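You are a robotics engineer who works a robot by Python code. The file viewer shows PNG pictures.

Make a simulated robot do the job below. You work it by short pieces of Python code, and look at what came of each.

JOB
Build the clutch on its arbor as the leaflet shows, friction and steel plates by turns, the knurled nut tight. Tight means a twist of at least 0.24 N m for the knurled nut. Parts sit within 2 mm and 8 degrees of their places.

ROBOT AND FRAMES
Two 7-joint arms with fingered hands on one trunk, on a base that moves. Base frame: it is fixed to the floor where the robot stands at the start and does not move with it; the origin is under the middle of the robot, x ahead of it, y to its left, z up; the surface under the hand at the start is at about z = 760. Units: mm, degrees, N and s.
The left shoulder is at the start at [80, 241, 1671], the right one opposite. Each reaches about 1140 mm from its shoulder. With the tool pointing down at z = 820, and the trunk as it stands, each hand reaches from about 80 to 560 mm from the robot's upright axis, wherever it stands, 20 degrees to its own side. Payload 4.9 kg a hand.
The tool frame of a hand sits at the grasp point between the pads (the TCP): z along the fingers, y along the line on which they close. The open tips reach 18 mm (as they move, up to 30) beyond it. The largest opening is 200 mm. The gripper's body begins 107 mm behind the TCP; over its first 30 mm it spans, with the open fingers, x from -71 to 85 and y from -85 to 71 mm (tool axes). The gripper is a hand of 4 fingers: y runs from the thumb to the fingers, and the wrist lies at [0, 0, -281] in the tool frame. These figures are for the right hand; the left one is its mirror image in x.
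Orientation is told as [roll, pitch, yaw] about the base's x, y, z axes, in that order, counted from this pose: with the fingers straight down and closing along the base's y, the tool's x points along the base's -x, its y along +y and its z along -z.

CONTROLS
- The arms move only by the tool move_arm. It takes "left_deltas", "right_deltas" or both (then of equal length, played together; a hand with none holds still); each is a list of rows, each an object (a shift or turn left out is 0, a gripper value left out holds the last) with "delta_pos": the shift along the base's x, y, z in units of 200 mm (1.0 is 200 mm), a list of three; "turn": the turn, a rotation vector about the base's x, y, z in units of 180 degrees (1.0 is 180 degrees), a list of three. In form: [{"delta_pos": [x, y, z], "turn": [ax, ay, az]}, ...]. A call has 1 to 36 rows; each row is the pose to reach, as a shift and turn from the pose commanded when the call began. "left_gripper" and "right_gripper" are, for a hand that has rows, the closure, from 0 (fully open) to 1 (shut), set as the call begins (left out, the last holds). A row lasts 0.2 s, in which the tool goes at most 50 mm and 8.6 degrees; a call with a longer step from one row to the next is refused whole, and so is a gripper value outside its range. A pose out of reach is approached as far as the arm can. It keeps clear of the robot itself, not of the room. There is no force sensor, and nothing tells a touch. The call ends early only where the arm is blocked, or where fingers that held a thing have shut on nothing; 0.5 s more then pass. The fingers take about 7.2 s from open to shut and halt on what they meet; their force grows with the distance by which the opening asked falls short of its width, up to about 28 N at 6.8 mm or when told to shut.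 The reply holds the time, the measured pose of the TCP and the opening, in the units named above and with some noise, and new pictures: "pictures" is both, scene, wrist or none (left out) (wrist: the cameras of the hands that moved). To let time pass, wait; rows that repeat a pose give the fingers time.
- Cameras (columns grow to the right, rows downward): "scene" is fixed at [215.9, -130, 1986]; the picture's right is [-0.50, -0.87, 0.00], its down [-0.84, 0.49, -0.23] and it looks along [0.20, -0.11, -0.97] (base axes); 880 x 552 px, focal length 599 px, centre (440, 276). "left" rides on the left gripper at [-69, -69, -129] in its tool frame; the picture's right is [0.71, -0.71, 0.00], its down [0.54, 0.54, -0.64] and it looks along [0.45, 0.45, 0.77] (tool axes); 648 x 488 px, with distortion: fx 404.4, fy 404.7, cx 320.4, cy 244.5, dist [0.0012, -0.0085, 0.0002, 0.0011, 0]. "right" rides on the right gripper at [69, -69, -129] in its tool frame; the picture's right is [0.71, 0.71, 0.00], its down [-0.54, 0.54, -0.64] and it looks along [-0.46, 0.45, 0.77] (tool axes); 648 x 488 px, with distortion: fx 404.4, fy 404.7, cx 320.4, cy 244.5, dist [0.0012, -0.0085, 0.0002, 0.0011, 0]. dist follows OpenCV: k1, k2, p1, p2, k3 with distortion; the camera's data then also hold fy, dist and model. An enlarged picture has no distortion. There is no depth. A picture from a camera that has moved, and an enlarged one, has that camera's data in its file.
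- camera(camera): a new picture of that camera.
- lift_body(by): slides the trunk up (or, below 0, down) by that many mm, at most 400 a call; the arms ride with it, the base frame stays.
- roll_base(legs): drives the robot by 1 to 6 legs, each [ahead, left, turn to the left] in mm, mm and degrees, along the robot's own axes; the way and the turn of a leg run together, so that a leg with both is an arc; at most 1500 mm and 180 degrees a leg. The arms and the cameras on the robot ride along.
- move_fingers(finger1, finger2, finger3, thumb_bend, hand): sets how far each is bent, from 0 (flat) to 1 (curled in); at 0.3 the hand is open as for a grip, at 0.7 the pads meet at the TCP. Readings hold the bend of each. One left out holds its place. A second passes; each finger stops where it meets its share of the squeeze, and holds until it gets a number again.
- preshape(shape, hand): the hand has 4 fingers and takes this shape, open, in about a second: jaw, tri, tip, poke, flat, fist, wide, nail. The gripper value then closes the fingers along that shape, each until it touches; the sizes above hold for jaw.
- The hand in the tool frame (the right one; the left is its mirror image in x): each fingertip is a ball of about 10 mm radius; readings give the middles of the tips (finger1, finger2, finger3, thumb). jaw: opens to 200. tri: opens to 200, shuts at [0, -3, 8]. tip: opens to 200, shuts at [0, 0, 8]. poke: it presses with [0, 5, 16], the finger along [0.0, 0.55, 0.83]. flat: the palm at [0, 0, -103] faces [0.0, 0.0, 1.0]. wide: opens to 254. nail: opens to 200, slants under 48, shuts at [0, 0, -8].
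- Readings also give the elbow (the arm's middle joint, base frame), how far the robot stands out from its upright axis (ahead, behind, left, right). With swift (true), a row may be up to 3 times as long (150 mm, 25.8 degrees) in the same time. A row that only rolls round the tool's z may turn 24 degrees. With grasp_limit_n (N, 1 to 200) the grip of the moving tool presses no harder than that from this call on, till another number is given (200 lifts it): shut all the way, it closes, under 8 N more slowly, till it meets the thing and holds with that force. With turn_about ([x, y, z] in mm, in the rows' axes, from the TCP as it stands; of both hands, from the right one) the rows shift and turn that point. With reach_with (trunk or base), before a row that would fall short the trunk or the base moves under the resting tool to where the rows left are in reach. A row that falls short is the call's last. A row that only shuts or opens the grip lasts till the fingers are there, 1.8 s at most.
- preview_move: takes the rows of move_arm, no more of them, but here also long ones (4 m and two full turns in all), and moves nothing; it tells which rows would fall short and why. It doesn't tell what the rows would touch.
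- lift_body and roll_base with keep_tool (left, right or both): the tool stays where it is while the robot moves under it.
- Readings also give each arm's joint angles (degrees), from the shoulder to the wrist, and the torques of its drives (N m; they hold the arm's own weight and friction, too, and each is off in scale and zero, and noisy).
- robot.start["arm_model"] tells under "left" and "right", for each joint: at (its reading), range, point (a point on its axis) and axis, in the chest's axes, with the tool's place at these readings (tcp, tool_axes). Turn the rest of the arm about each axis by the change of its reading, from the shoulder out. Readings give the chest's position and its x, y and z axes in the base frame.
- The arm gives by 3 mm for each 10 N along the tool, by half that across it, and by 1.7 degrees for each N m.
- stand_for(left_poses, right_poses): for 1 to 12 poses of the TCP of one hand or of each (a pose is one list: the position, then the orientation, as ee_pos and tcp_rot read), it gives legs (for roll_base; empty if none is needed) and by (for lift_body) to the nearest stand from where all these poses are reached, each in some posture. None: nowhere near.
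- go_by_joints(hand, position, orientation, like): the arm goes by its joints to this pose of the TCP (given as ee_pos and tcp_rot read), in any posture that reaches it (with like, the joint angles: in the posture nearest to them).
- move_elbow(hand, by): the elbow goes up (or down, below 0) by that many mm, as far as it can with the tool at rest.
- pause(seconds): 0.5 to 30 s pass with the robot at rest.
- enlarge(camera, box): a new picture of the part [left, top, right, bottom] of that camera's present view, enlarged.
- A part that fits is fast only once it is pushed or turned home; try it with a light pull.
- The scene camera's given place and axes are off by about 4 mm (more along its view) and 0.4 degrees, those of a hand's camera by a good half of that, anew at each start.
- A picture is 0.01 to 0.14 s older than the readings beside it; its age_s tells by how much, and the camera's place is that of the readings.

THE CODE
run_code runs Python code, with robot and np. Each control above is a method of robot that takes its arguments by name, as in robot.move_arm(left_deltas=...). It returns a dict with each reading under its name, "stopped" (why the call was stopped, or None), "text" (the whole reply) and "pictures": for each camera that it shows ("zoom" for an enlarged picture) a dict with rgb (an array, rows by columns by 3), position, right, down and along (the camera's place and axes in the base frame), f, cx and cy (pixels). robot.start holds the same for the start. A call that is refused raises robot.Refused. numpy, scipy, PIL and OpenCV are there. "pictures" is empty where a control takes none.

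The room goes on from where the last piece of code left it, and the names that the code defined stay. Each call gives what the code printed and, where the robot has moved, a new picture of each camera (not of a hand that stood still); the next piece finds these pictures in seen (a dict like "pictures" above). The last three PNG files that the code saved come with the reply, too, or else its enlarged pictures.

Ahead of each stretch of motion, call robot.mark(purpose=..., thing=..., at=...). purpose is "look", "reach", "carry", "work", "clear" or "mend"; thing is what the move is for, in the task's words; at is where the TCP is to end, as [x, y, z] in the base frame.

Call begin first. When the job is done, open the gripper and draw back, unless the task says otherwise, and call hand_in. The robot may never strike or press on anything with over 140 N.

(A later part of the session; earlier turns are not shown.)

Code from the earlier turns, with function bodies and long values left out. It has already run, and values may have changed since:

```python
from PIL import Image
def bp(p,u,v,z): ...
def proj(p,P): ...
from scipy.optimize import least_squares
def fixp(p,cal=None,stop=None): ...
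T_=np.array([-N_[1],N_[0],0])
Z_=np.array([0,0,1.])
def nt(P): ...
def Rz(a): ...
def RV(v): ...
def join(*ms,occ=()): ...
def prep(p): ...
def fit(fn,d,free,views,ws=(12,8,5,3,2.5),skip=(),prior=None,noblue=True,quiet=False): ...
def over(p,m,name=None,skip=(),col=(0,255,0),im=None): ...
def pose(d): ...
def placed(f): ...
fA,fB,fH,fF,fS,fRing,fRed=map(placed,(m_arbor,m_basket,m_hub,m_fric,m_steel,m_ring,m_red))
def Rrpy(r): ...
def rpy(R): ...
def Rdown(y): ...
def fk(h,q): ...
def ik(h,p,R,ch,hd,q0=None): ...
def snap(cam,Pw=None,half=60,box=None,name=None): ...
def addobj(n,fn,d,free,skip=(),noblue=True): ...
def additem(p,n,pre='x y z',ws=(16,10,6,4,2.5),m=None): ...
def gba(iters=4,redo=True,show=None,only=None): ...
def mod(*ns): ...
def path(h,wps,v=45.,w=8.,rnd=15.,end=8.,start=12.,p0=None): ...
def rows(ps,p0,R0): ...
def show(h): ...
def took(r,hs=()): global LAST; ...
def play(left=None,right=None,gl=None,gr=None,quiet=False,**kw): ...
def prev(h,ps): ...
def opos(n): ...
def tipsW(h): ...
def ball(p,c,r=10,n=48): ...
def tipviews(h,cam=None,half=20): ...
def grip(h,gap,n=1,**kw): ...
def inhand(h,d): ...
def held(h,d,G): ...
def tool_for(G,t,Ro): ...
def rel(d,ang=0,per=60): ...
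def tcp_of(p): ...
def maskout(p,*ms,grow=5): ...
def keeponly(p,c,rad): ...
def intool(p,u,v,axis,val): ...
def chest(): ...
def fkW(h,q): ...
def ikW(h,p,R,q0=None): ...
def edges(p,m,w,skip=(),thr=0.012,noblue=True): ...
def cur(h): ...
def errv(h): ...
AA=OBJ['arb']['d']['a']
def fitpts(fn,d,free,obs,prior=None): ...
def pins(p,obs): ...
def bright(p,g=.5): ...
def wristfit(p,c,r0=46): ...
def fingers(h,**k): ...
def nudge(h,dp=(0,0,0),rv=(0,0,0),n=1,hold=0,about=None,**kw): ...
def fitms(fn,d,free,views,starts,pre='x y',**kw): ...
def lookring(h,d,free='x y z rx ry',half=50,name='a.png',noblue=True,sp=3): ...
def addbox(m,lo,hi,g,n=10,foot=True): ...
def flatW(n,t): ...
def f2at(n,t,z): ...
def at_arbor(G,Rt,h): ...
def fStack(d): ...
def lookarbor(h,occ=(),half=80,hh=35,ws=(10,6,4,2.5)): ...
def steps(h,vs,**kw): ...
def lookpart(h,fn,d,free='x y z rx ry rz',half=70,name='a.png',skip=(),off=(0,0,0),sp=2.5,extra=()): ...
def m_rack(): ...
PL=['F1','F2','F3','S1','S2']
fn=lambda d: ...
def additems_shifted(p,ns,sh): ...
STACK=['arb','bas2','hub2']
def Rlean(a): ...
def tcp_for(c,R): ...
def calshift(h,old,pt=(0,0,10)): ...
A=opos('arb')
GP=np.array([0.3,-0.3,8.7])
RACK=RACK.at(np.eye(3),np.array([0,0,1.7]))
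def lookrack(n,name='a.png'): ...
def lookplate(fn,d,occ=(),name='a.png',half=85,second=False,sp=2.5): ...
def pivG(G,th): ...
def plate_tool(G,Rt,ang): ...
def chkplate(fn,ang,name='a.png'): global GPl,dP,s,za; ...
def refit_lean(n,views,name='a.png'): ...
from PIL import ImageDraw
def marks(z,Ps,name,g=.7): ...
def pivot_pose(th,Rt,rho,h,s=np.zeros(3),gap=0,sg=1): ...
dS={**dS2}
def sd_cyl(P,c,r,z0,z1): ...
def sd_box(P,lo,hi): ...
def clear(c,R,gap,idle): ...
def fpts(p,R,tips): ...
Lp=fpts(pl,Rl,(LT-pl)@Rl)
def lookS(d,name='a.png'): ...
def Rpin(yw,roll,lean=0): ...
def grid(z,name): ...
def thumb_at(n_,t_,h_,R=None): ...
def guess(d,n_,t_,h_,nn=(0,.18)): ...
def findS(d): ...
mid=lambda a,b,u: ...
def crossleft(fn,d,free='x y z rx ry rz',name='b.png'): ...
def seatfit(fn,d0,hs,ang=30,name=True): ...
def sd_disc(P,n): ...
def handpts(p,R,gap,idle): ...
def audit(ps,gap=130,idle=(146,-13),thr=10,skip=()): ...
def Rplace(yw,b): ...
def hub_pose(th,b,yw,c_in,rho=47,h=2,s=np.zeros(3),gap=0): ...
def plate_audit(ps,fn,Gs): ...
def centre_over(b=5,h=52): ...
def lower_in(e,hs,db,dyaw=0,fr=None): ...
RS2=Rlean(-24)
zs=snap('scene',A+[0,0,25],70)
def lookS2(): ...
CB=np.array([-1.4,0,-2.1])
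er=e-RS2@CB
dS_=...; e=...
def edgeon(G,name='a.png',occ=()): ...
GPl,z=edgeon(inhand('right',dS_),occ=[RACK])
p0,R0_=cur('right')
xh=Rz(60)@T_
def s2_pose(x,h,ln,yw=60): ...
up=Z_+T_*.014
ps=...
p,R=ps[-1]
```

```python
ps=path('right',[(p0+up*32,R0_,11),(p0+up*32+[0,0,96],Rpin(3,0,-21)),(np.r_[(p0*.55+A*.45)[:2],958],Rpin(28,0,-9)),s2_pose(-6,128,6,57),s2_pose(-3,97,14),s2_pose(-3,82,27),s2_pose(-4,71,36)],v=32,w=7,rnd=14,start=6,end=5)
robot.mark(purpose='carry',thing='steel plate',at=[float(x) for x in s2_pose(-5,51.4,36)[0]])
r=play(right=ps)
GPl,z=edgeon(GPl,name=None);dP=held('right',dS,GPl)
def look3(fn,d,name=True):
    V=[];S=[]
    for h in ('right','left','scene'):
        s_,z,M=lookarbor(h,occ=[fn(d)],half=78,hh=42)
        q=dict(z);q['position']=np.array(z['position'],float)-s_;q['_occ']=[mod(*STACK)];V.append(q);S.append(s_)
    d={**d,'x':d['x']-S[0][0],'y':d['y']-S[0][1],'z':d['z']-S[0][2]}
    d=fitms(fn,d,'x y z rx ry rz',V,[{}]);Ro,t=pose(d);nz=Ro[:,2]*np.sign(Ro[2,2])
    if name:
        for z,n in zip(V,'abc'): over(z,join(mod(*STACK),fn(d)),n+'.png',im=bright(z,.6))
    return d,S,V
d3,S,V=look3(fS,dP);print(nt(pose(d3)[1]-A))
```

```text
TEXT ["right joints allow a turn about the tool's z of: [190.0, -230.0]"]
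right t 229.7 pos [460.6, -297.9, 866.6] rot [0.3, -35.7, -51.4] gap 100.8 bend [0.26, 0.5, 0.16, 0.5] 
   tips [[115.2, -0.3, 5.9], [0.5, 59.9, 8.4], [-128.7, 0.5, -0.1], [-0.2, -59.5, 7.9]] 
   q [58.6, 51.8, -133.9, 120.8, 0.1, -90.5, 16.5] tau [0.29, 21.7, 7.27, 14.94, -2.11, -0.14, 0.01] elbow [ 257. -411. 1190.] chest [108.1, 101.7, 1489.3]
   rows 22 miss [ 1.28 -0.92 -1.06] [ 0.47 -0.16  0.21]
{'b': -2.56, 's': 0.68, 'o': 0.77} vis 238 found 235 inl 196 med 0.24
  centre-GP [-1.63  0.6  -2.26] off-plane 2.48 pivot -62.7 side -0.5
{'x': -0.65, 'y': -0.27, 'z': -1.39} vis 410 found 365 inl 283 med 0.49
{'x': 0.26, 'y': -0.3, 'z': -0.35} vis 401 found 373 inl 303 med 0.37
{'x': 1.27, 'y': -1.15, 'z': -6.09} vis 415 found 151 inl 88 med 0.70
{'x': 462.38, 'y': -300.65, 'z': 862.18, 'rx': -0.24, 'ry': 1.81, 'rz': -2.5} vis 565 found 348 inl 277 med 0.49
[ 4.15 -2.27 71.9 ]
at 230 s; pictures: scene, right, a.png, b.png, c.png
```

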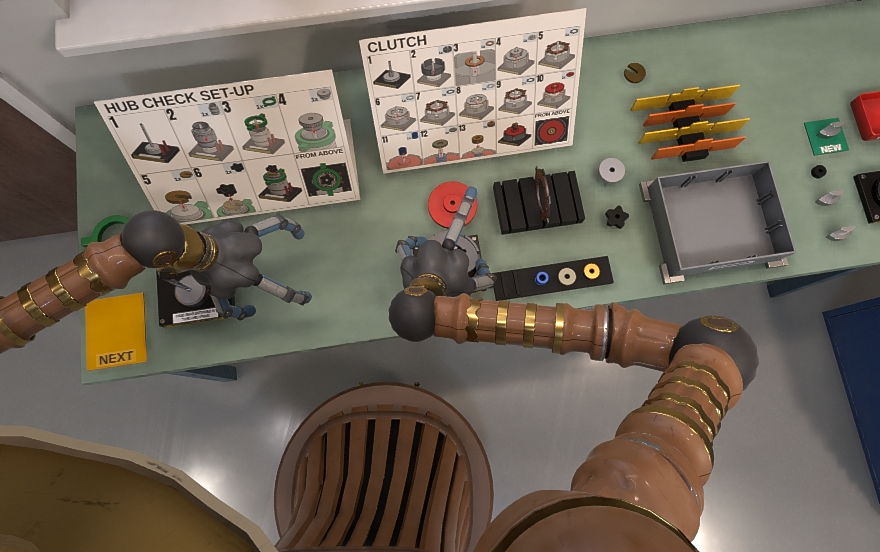

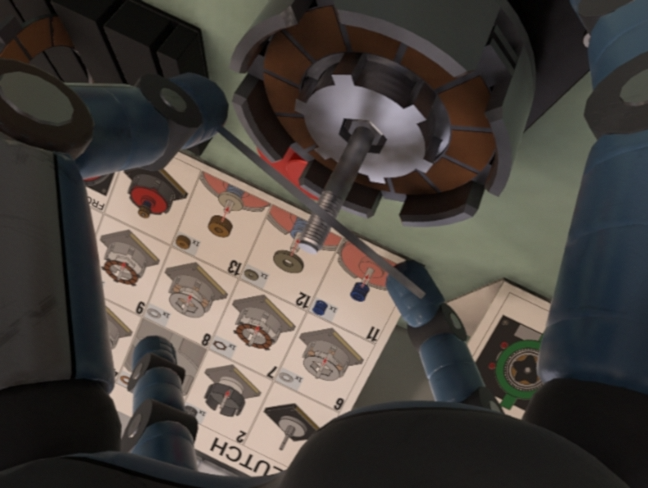

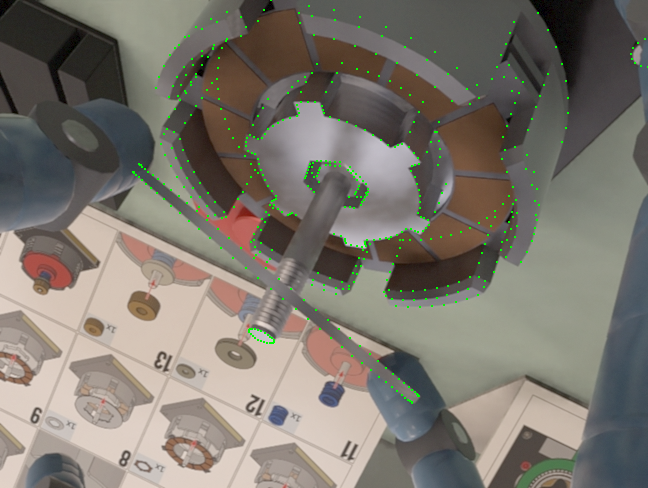

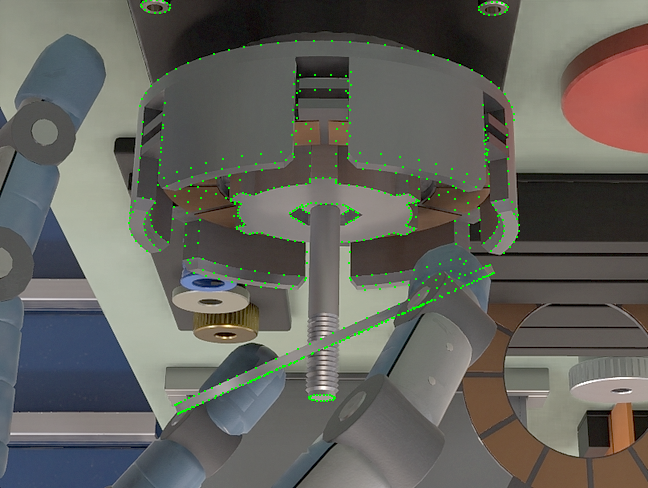

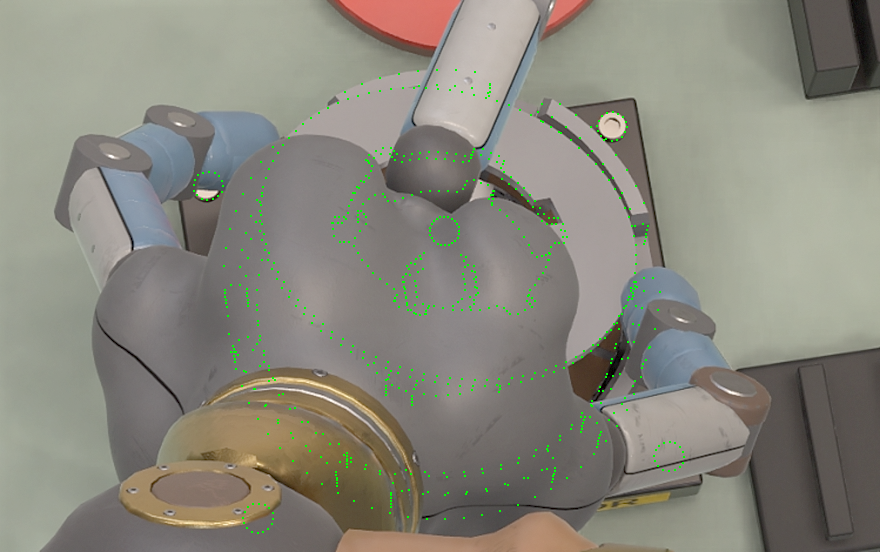

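```python
zs['_occ']=[mod('f2')];M=mod(*STACK)
q=fit(lambda d:M.at(np.eye(3),np.array([d['x'],d['y'],d['z']])),dict(x=0,y=0,z=0),'x y',[zs],ws=(6,4,2.5),skip=('hex0','disc','v'));SS=np.array([q['x'],q['y'],0])
def shifted(z,s_): q=dict(z);q['position']=np.array(z['position'],float)-s_;q['_occ']=[mod(*STACK)];return q
def ends(z,d):
    """measured minus modelled length position (mm) of the two ends of an edge-on plate"""
    q=fixp(z);Ro,t=pose(d);a=np.radians(np.arange(0,360,.5));P=t+53*(np.c_[np.cos(a),np.sin(a),0*a]@Ro.T);U=proj(q,P)
    c=U.mean(0);ax=np.linalg.svd(U-c,full_matrices=False)[2][0];ax=ax*np.sign(ax[0]);k=(U-c)@ax
    return P[k.argmin()],P[k.argmax()]
def showends(d,S):
    ims=[]
    for h,s_ in zip(('right','left'),S):
        for P in ends(shifted(snap(h),s_),d):
            z=shifted(snap(h,P+s_,14),s_);over(z,fS(d),'t.png',im=bright(z,.6));ims.append(Image.open('t.png').copy())
    o=Image.new('RGB',(1296,976))
    for i,im in enumerate(ims): o.paste(im,(648*(i%2),488*(i//2)))
    o.save('a.png')
    z=shifted(snap('scene',pose(d)[1]-xh*25,40),SS);over(z,join(mod(*STACK),fS(d)),'b.png',im=bright(z,.7));return z
d3={**dP,'x':dP['x']-S[0][0],'y':dP['y']-S[0][1],'z':dP['z']-S[0][2]};print(nt(pose(d3)[1]-A))
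zsc=showends(d3,S)
```

```text
{'x': -0.03, 'y': -0.07} vis 517 found 486 inl 319 med 0.67
[ 5.83 -2.03 71.98]
at 230 s; pictures: t.png, a.png, b.png
```

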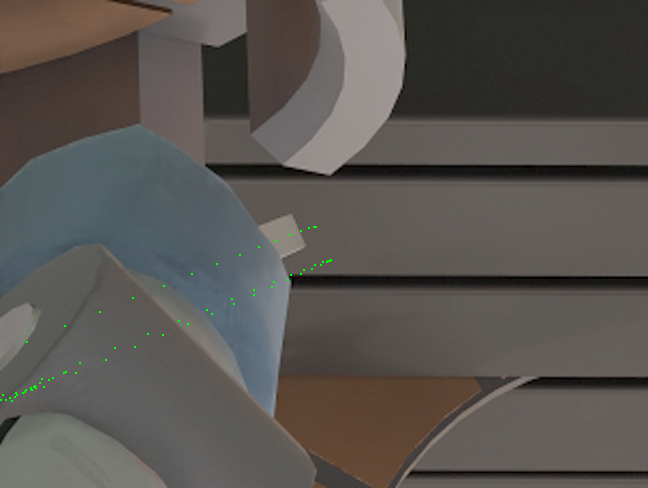

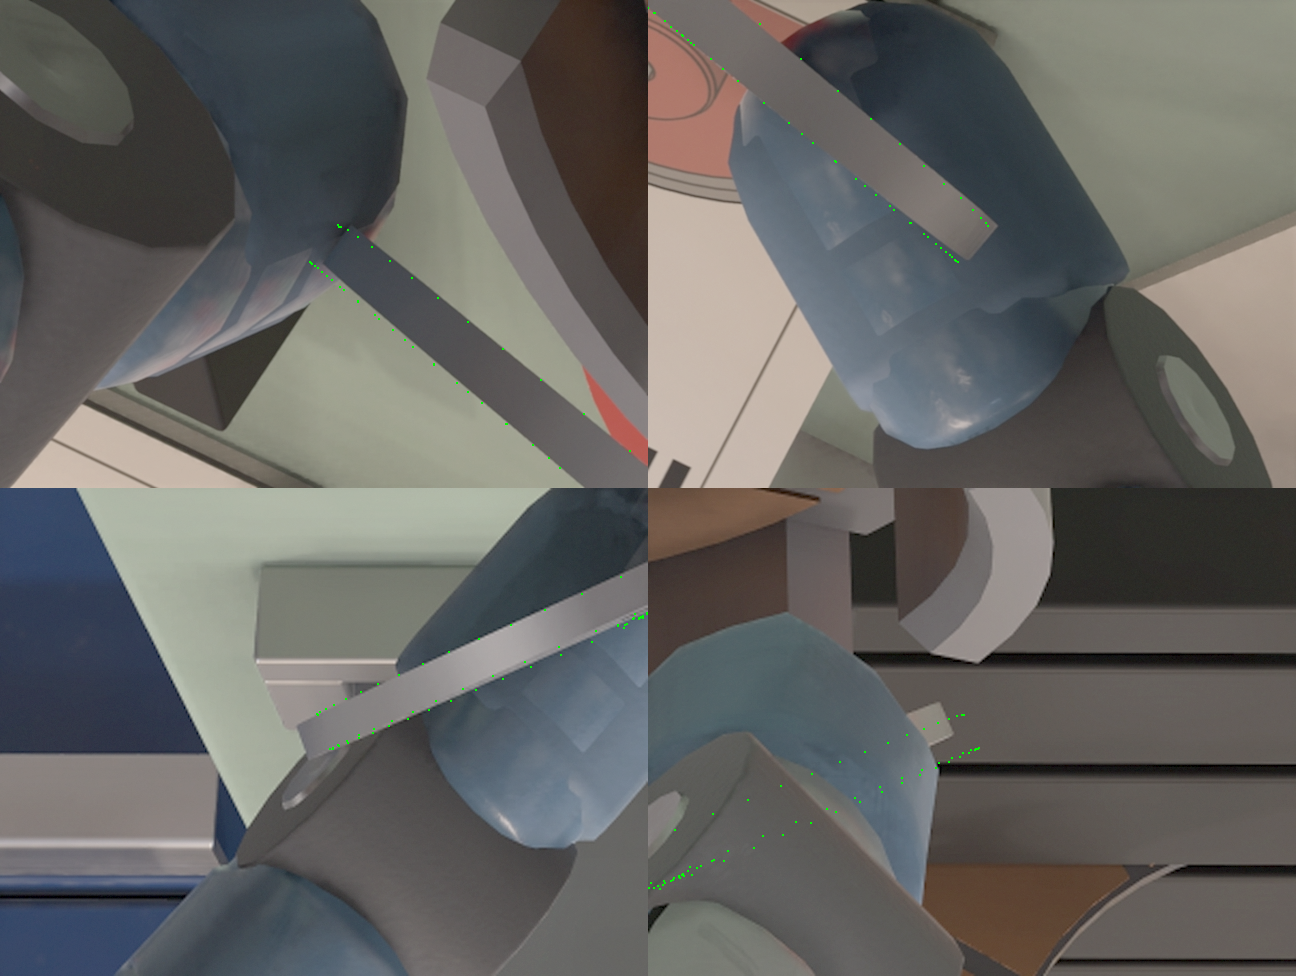

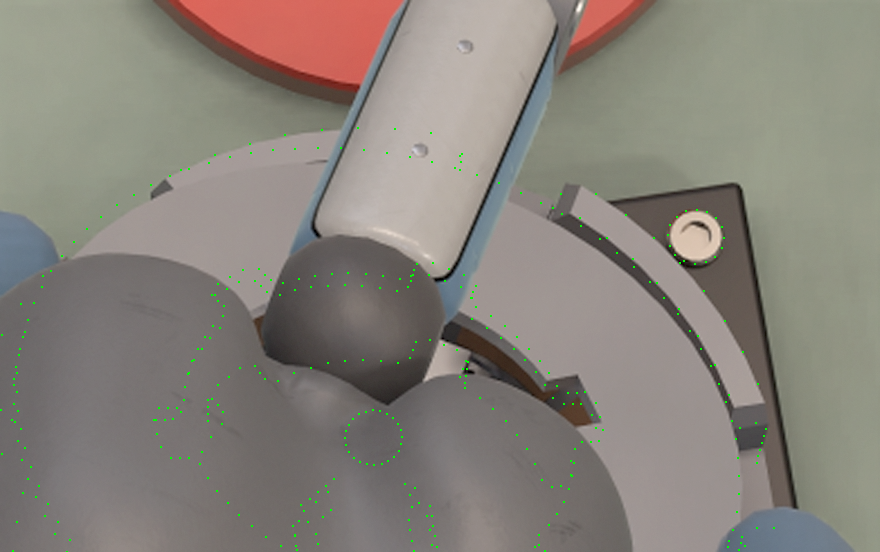

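```python
def endviews(d,S):
    return [shifted(snap(h,P+s_,14),s_) for h,s_ in zip(('right','left'),S) for P in ends(shifted(snap(h),s_),d)]
EV=endviews(d3,S)
def tile(EV,d,name='a.png'):
    o=Image.new('RGB',(1296,976))
    for i,z in enumerate(EV):
        im=bright(z,.6).copy();dr=ImageDraw.Draw(im);Ro,t=pose(d);a=np.radians(np.arange(0,360,3.))
        for sg in (-1.35,1.35):
            for u,v in proj(fixp(z),t+np.c_[53*np.cos(a),53*np.sin(a),0*a+sg]@Ro.T): dr.point([u,v],fill=(0,255,0))
        o.paste(im,(648*(i%2),488*(i//2)))
    o.save(name)
tile(EV,d3)
```

```text
at 230 s; pictures: a.png
```

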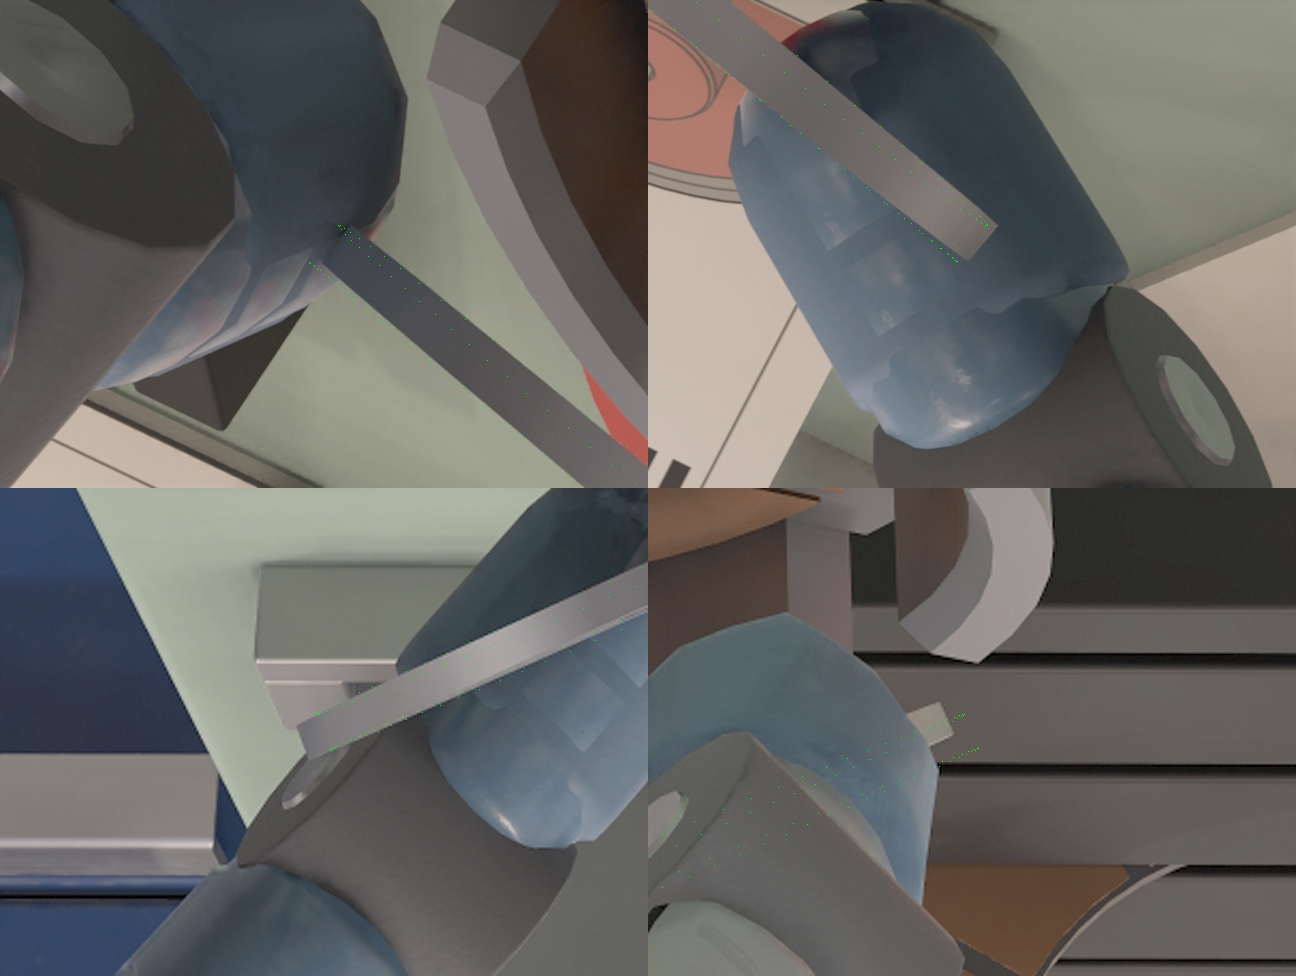

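```python
from matplotlib.path import Path as MP
```

```text
Traceback (most recent call last):
  File "code157", line 1, in <module>
    from matplotlib.path import Path as MP
ModuleNotFoundError: No module named 'matplotlib'
at 230 s; pictures: none, as the robot has not moved
```

```python
import cv2
def fit_ends(d,EV,uv,zsc=None,polys=(),wts=(1,1,1,1)):
    keys=['x','y','z','rx','ry','rz'];d=dict(d)
    for w in ((12,6,3) if zsc is not None else (0,)):
        if zsc is not None:
            E=edges(zsc,fS(d),w,noblue=False);k=np.array([any(cv2.pointPolygonTest(np.array(pl,np.float32),(float(u),float(v)),False)>0 for pl in polys) for u,v in E[1]]);E=[np.array(E[i])[k] for i in range(3)]
        x0=np.array([d[k] for k in keys],float)
        def res(x):
            dd={**d,**dict(zip(keys,x0+x))};r=[]
            for i,(z,m) in enumerate(zip(EV,uv)):
                q=fixp(z);Ro,t=pose(dd);c=(q['position']-t)@Ro;rho=np.hypot(*c[:2]);a0=np.arctan2(c[1],c[0]);da=np.arccos(53/rho)
                U=proj(q,t+53*np.array([[np.cos(a0+k*da),np.sin(a0+k*da),0] for k in (1,-1)])@Ro.T);U=U[np.linalg.norm(U-m,axis=1).argmin()];r.append((U-m)/15*wts[i])
            if zsc is not None: r.append(((proj(fixp(zsc),fS(dd).P[E[0]])-E[1])*E[2]).sum(1)/7*.3)
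            r.append(x*.01);return np.concatenate(r)
        o=least_squares(res,np.zeros(6),loss='cauchy',f_scale=.3,diff_step=None);d.update(zip(keys,map(float,x0+o.x)))
    print('res ends (mm)',o.fun[:8],'scene n',len(o.fun)-14,'med %.2f'%(np.median(abs(o.fun[8:-6]))/.3 if zsc is not None else 0));return d
def rimrep(d):
    Ro,t=pose(d);nz=Ro[:,2]*np.sign(Ro[2,2]);dn=-(Z_-nz*nz[2]);dn/=np.linalg.norm(dn);low=t+53*dn-1.4*nz-A;hub=opos('hub2')-A;yh=np.cross(xh,Z_)
    sp=(np.degrees(np.arctan2(np.cross(dn,Ro[:,0])@nz,dn@Ro[:,0]))+30)%60-30;az=np.degrees(np.arctan2(dn[1],dn[0]))-AA+30
    print('centre',nt(t-A),'tilt %.1f'%np.degrees(np.arccos(nz[2])),'low rim: out %.2f side %.2f h %.2f'%(-(low-hub)@xh,(low-hub)@yh,low[2]),'centre side %.2f'%((t-A-hub)@yh),'fall dir %.2f spin %.2f'%(az,sp));return low,az,sp
polys=[[(85,245),(200,160),(330,150),(305,230),(270,280),(250,310),(200,262)],[(515,185),(640,245),(750,420),(745,500),(690,500),(615,435),(550,400),(450,340),(470,300)]]
d4=fit_ends(d3,EV,np.array([(336,245),(334,242.5),(303.5,254),(299,230.5)]),zsc,polys)
rimrep(d4);tile(EV,d4)
z=shifted(snap('scene',pose(d4)[1]-T_*31-Z_*7,16),SS);over(z,fS(d4),'b.png',im=bright(z,.7))
```

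```text
res ends (mm) [-1.1  -0.71  0.09 -0.06  0.18  0.08 -0.09  0.08] scene n 46 med 0.08
centre [ 4.24 -1.89 71.99] tilt 27.8 low rim: out 51.16 side 0.25 h 46.07 centre side 0.66 fall dir -0.46 spin 4.80
at 230 s; pictures: a.png, b.png
```

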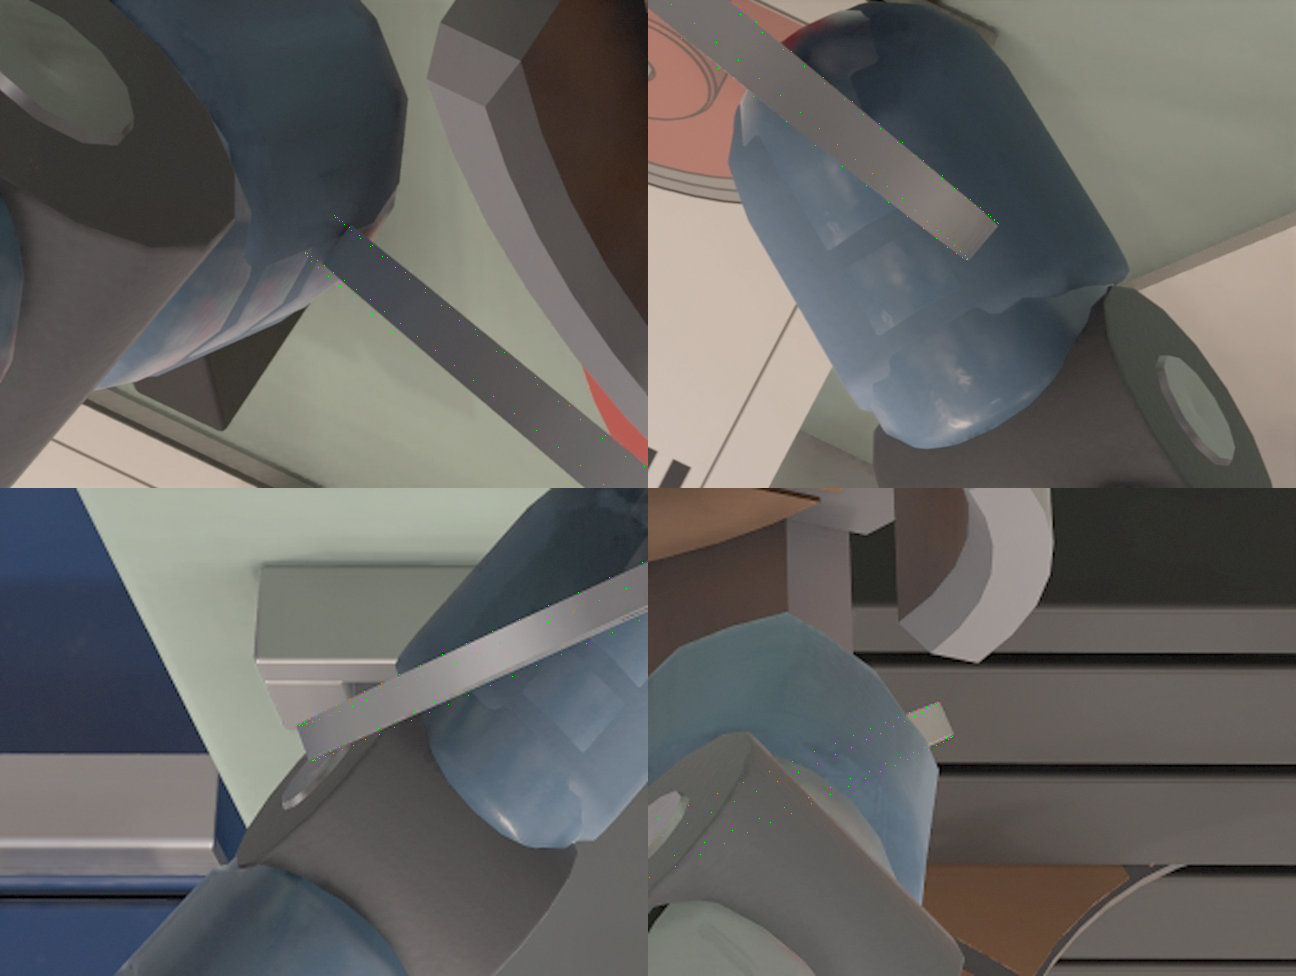

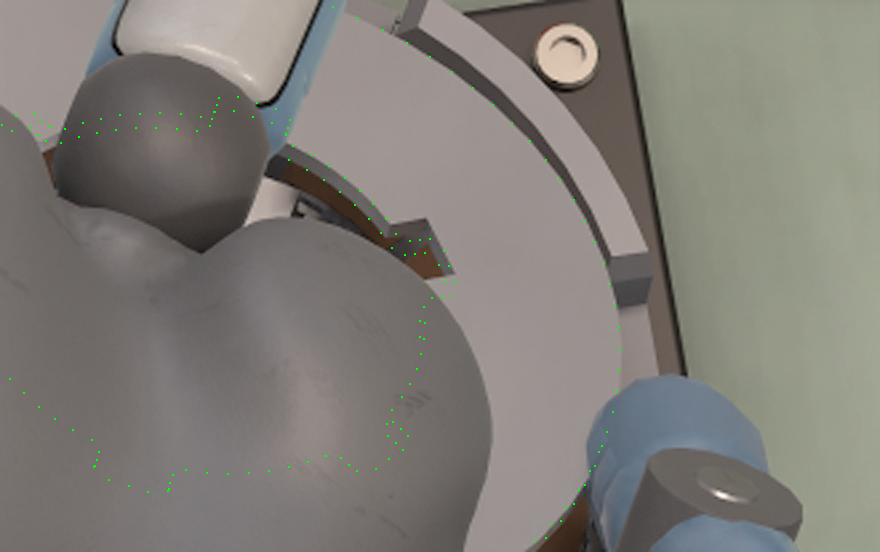

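```python
def onplane(z,d,uv,off=1.35):
    q=fixp(z);Ro,t=pose(d);nz=Ro[:,2]*np.sign(Ro[2,2]);o=[]
    for u,v in uv:
        r=np.array(bp(q,u,v,700)).ravel()-q['position'];P=q['position']+r*((t+nz*off-q['position'])@nz)/(r@nz);Q=(P-t)@Ro;o.append((np.hypot(*Q[:2]),(np.degrees(np.arctan2(Q[1],Q[0]))+30)%60-30))
    return np.array(o)
o=onplane(z,d4,[(427,218),(455,274),(389,227)]);print(o)
Ro,t=pose(d4);d4={**d4,'R0':Ro@Rz(o[:2,1].mean()),'rx':0,'ry':0,'rz':0,'a':0};low,az,sp=rimrep(d4)
over(z,fS(d4),'b.png',im=bright(z,.7))
GPl=inhand('right',{**d4,'x':t[0]+S[0][0],'y':t[1]+S[0][1],'z':t[2]+S[0][2]});print(GPl[1]-GP)
```

```text
[[33.65 13.62]
 [33.56 -2.18]
 [28.34 14.44]]
centre [ 4.24 -1.89 71.99] tilt 27.8 low rim: out 51.16 side 0.25 h 46.07 centre side 0.66 fall dir -0.46 spin 10.52
[-0.46 -0.06 -3.12]
at 230 s; pictures: b.png
```

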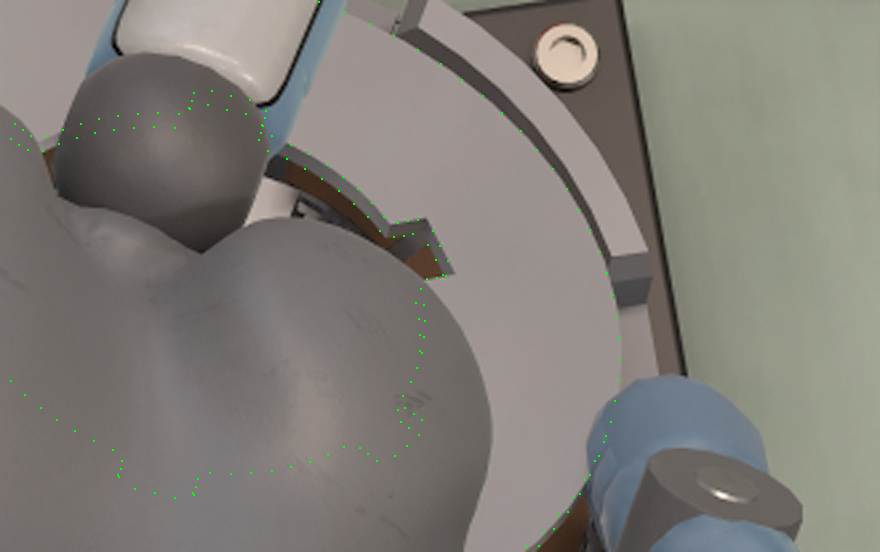

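```python
p0,R0_=cur('right');HUB=opos('hub2')*[1,1,0]+A*[0,0,1]
def s2_target(dl,out,h,Rc,G,s_):
    Ro=Rc@G[0];nz=Ro[:,2]*np.sign(Ro[2,2]);dn=-(Z_-nz*nz[2]);dn/=np.linalg.norm(dn)
    sp=(np.degrees(np.arctan2(np.cross(dn,Ro[:,0])@nz,dn@Ro[:,0]))+30)%60-30;az=np.degrees(np.arctan2(dn[1],dn[0]))-AA+30
    ax=np.cross(Z_,dn);ax/=np.linalg.norm(ax);D=Rz(-(az+sp))@RV(ax*dl);R=D@Rc;nz=D@nz;dn=D@dn;u=dn*[1,1,0];u/=np.linalg.norm(u)
    c=HUB+s_+u*out+[0,0,h]-53*dn+1.4*nz
    return c-R@G[1],R
for dl in (2,3,4,5):
    tg=s2_target(dl,51,24.3,R0_,GPl,np.zeros(3));print(dl);audit([tg],101,(115.2,5.9));audit([tg],108,(131,-2));audit([tg],114,(146,-13))
```

```text
2
0 [ 541.02 -113.91  839.25] {'+x base': -1.9, '+x table': 5.7, 'f basket': 0.4, 'th basket': -0.5}
0 [ 541.02 -113.91  839.25] {'+x table': 3.5, 'f basket': 0.6, 'th basket': -0.3}
0 [ 541.02 -113.91  839.25] {'+x table': 4.3, 'f basket': 1.5, 'th basket': 0.7}
3
0 [ 541.35 -114.19  840.01] {'+x base': -0.8, '+x table': 8.2, 'f basket': 1.2, 'th basket': 0.3}
0 [ 541.35 -114.19  840.01] {'+x table': 6.3, 'f basket': 1.4, 'th basket': 0.5}
0 [ 541.35 -114.19  840.01] {'+x table': 7.4, 'f basket': 2.2, 'th basket': 1.4}
4
0 [ 541.69 -114.49  840.77] {'+x base': 0.6, 'f basket': 2.0, 'th basket': 1.0}
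0 [ 541.69 -114.49  840.77] {'+x table': 9.1, 'f basket': 2.2, 'th basket': 1.2}
0 [ 541.69 -114.49  840.77] {'f basket': 3.0, 'th basket': 2.1}
5
0 [ 542.04 -114.79  841.52] {'+x base': 2.4, 'f basket': 2.7, 'th basket': 1.7}
0 [ 542.04 -114.79  841.52] {'f basket': 2.9, 'th basket': 2.0}
0 [ 542.04 -114.79  841.52] {'f basket': 3.7, 'th basket': 2.8}
at 230 s; pictures: none, as the robot has not moved
```

```python
tg=s2_target(4,50.2,28.5,R0_,GPl,S[0]);xh=Rz(49.5)@T_
ps=path('right',[(tg[0]+[0,0,12],tg[1]),tg],v=6,w=5,rnd=5,start=5,end=3);plate_audit(ps,fS,[GPl]*len(ps))
r=play(right=ps)
def s2_look():
    global S,d3,EV,zsc
    d=held('right',dS,GPl);S=[lookarbor(h,occ=[fS(d),mod('f2')],half=78,hh=42)[0] for h in ('right','left')]
    d3={**d,'x':d['x']-S[0][0],'y':d['y']-S[0][1],'z':d['z']-S[0][2]};rimrep(d3)
    EV=endviews(d3,S);tile(EV,d3)
    zsc=shifted(snap('scene',pose(d3)[1]-xh*25,40),SS);over(zsc,join(mod(*STACK),fS(d3)),'b.png',im=bright(zsc,.7))
    z=shifted(snap('left',A+[0,0,45],55),S[1]);over(z,join(mod(*STACK),fS(d3)),'c.png',im=bright(z,.7))
s2_look()
```

```text
0 [ 3.7  -3.12 69.69] {'rod': 14.6, 'wall': 7.1, 'hub': 20.3, 'low': 42.6, 'F3': 161.1}
1 [ 3.64 -3.9  68.73] {'rod': 13.7, 'wall': 6.1, 'hub': 18.6, 'low': 40.4, 'F3': 161.0}
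2 [ 3.61 -4.31 64.8 ] {'rod': 13.2, 'wall': 4.0, 'hub': 14.5, 'low': 35.8, 'F3': 160.9}
3 [ 3.61 -4.31 59.59] {'rod': 13.1, 'wall': 2.5, 'hub': 9.8, 'low': 30.6, 'F3': 160.8}
4 [ 3.61 -4.31 56.2 ] {'rod': 13.1, 'wall': 2.2, 'hub': 6.8, 'low': 27.2, 'F3': 160.8}
TEXT ["right joints allow a turn about the tool's z of: [190.0, -240.0]"]
right t 231.2 pos [460.8, -299.2, 852.8] rot [0.3, -31.6, -61.4] gap 100.8 bend [0.26, 0.5, 0.16, 0.5] 
   tips [[115.2, -0.3, 5.9], [0.5, 59.9, 8.4], [-128.7, 0.5, -0.1], [-0.2, -59.5, 7.9]] 
   q [58.9, 46.7, -128.7, 117.0, 4.6, -94.6, 18.4] tau [-0.41, 19.15, 7.6, 14.47, -1.87, -0.12, -0.04] elbow [ 245. -388. 1162.] chest [108.2, 101.8, 1489.3]
   rows 5 miss [ 0.74 -0.11  0.24] [-0.09  0.34 -0.13]
{'x': -0.33, 'y': -0.61, 'z': -0.76} vis 365 found 336 inl 264 med 0.45
{'x': 0.47, 'y': -0.07, 'z': -0.22} vis 372 found 343 inl 291 med 0.41
centre [ 4.4  -3.47 57.2 ] tilt 31.8 low rim: out 50.15 side 0.71 h 28.05 centre side 0.44 fall dir -10.10 spin 9.87
at 231 s; pictures: scene, right, a.png, b.png, c.png
```

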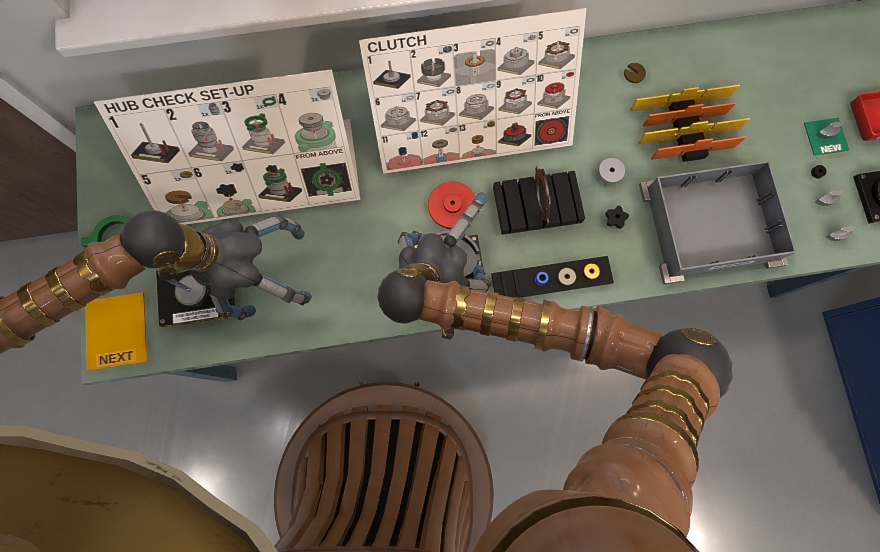

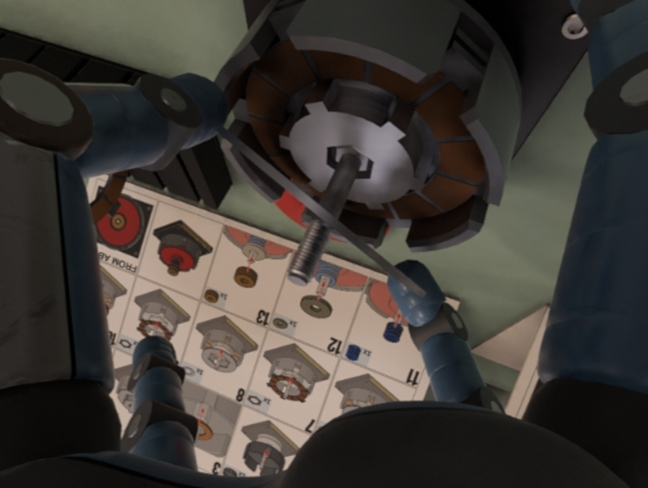

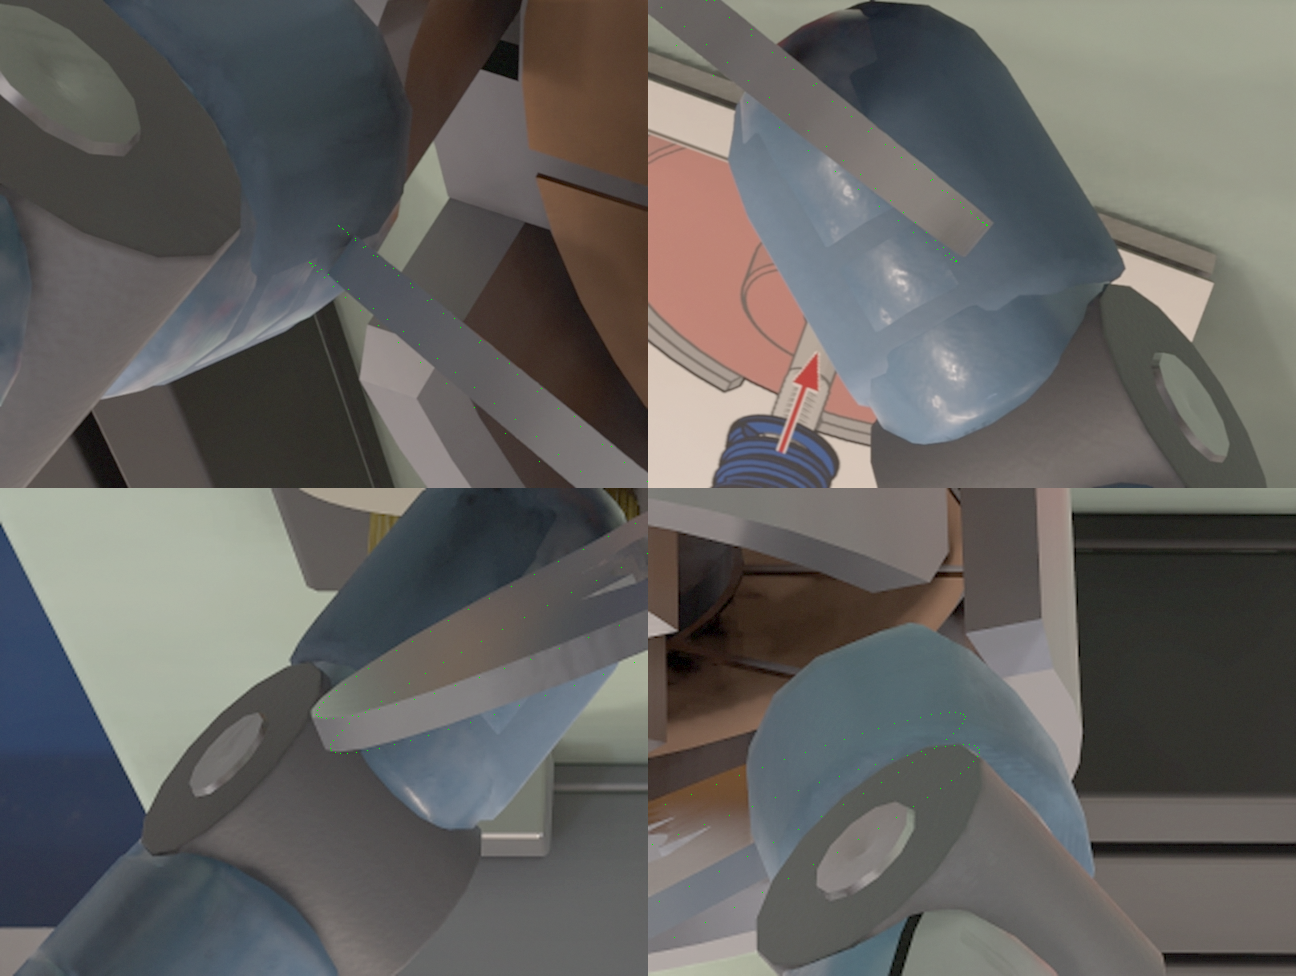

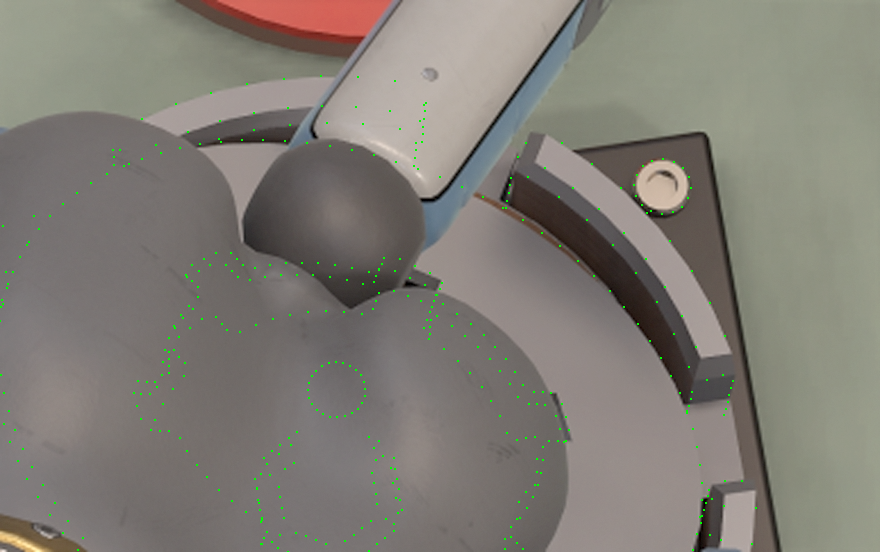

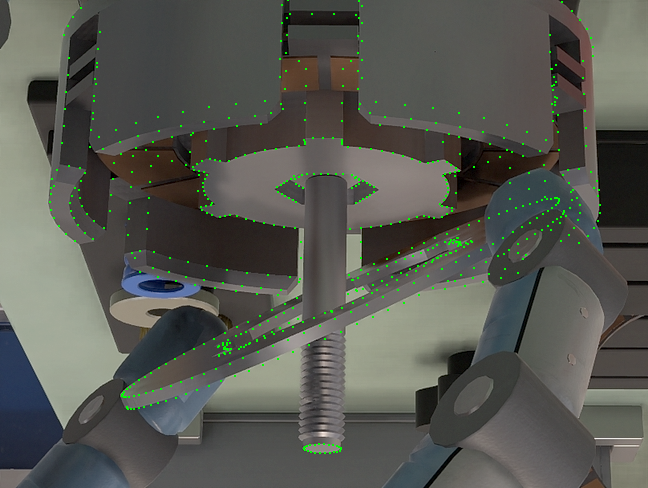

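```python
yh=np.cross(xh,Z_)
steps('right',[-yh*.5+[0,0,-2],-yh*.5+[0,0,-3.9]])
s2_look()
```

```text
TEXT ["right joints allow a turn about the tool's z of: [190.0, -240.0]"]
right t 231.8 pos [460.1, -299.9, 847.6] rot [0.3, -31.6, -61.4] gap 101.0 bend [0.26, 0.5, 0.16, 0.5] 
   tips [[115.2, -0.3, 5.9], [0.5, 59.9, 8.4], [-128.7, 0.5, -0.1], [-0.2, -59.5, 7.9]] 
   q [58.9, 46.6, -128.9, 116.5, 4.4, -94.2, 18.6] tau [-0.42, 19.45, 7.35, 14.67, -1.92, -0.23, -0.01] elbow [ 245. -388. 1162.] chest [108.2, 101.8, 1489.3]
{'x': -0.34, 'y': -0.9, 'z': -1.39} vis 365 found 338 inl 253 med 0.46
{'x': 0.46, 'y': -0.04, 'z': -0.27} vis 371 found 342 inl 290 med 0.40
centre [ 4.28 -4.07 53.71] tilt 31.8 low rim: out 50.44 side 0.08 h 24.57 centre side -0.09 fall dir -10.23 spin 10.00
at 232 s; pictures: scene, right, a.png, b.png, c.png
```

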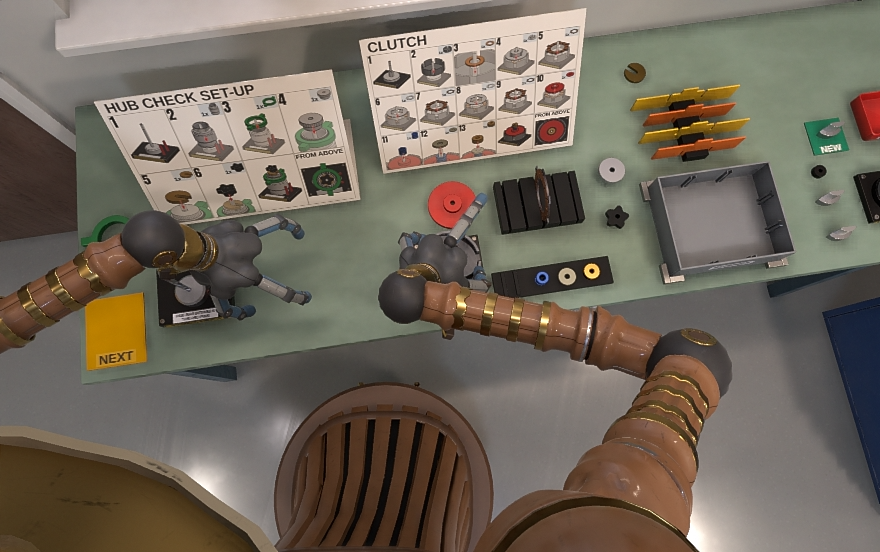

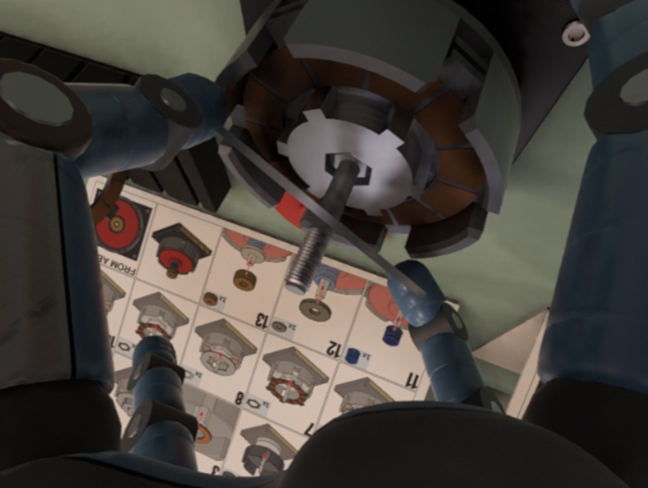

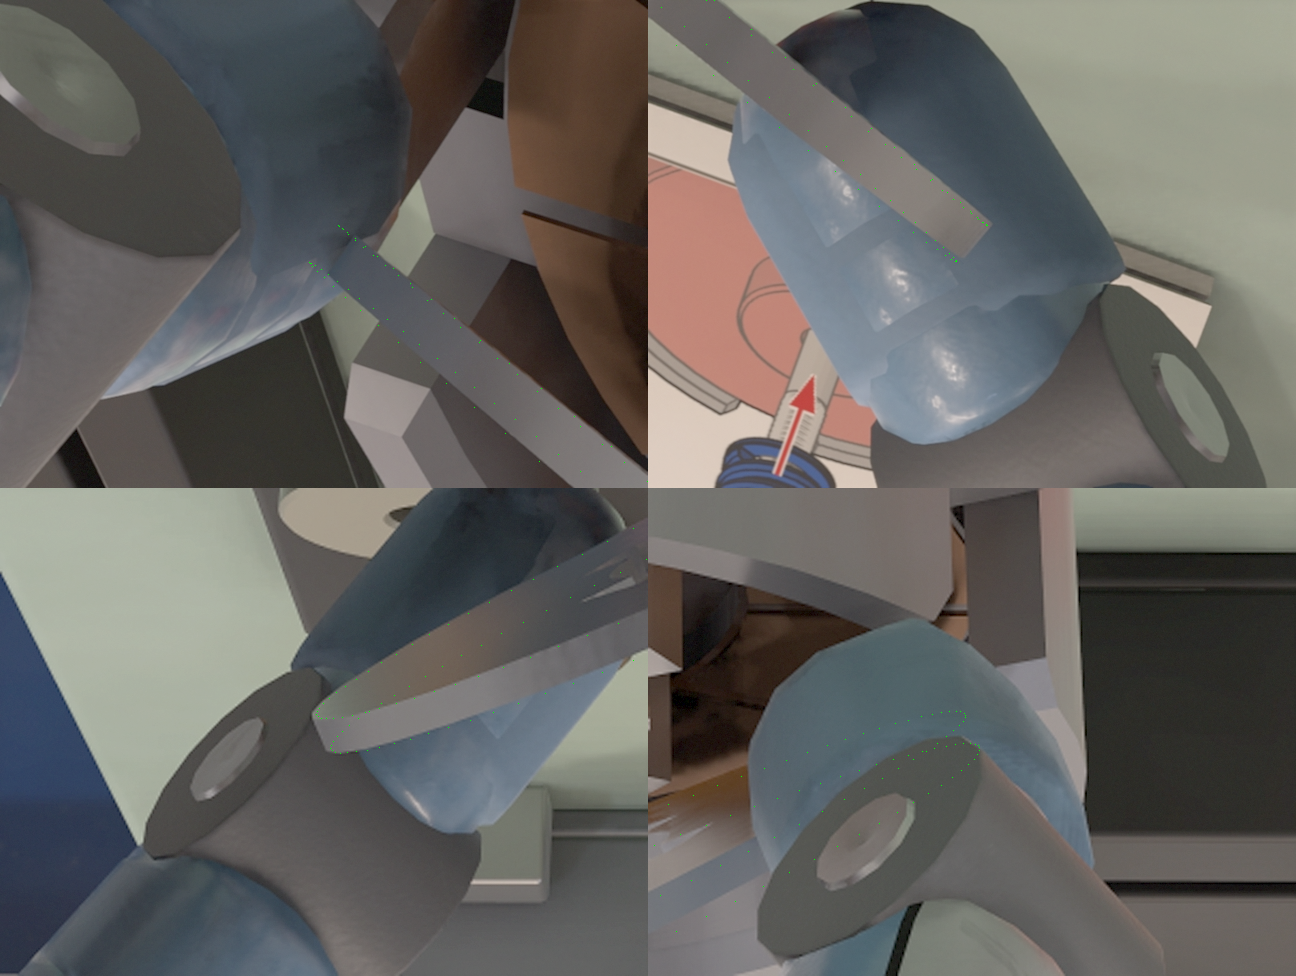

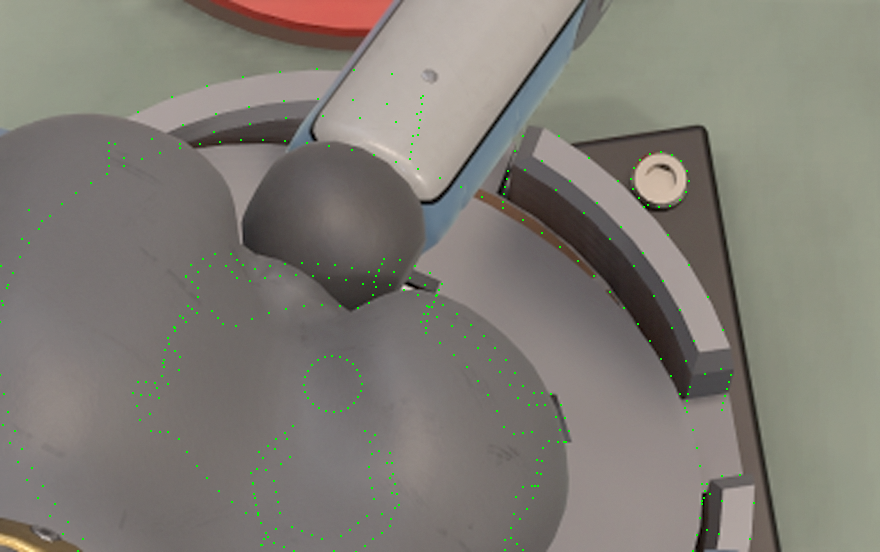

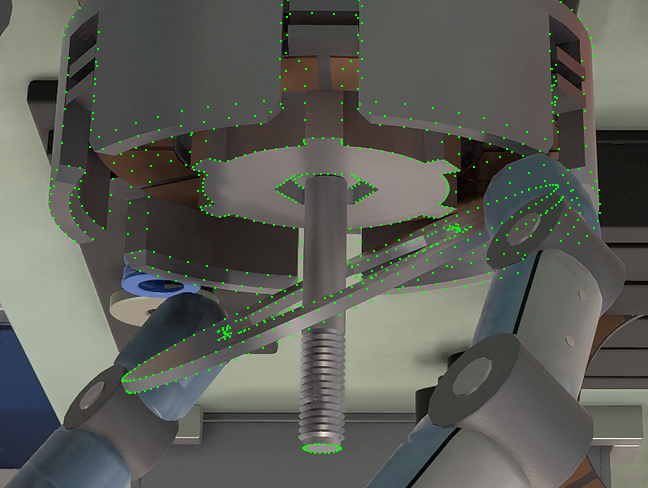

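```python
robot.mark(purpose='clear',thing='steel plate',at=[float(x) for x in cur('right')[0]])
grip('right',114,n=1,grasp_limit_n=20)
za=snap('right',A+[0,0,30],70);bright(za,.6).save('a.png');zl=snap('left',A+[0,0,35],55);bright(zl,.6).save('b.png');z=snap('scene',A+[0,0,30],60);bright(z,.7).save('c.png')
```

```text
TEXT ["right joints allow a turn about the tool's z of: [190.0, -240.0]"]
right t 233.3 pos [460.1, -299.9, 848.0] rot [0.3, -31.6, -61.4] gap 113.6 bend [0.0, 0.47, 0.0, 0.47] 
   tips [[145.8, 0.0, -11.9], [0.6, 66.8, 7.7], [-141.0, -0.2, -9.0], [0.3, -66.2, 7.6]] 
   q [58.9, 46.6, -128.9, 116.6, 4.4, -94.2, 18.6] tau [-0.01, 19.24, 6.93, 14.21, -1.56, -0.11, -0.04] elbow [ 245. -388. 1162.] chest [108.1, 101.9, 1489.3]
at 233 s; pictures: scene, right, a.png, b.png, c.png
```

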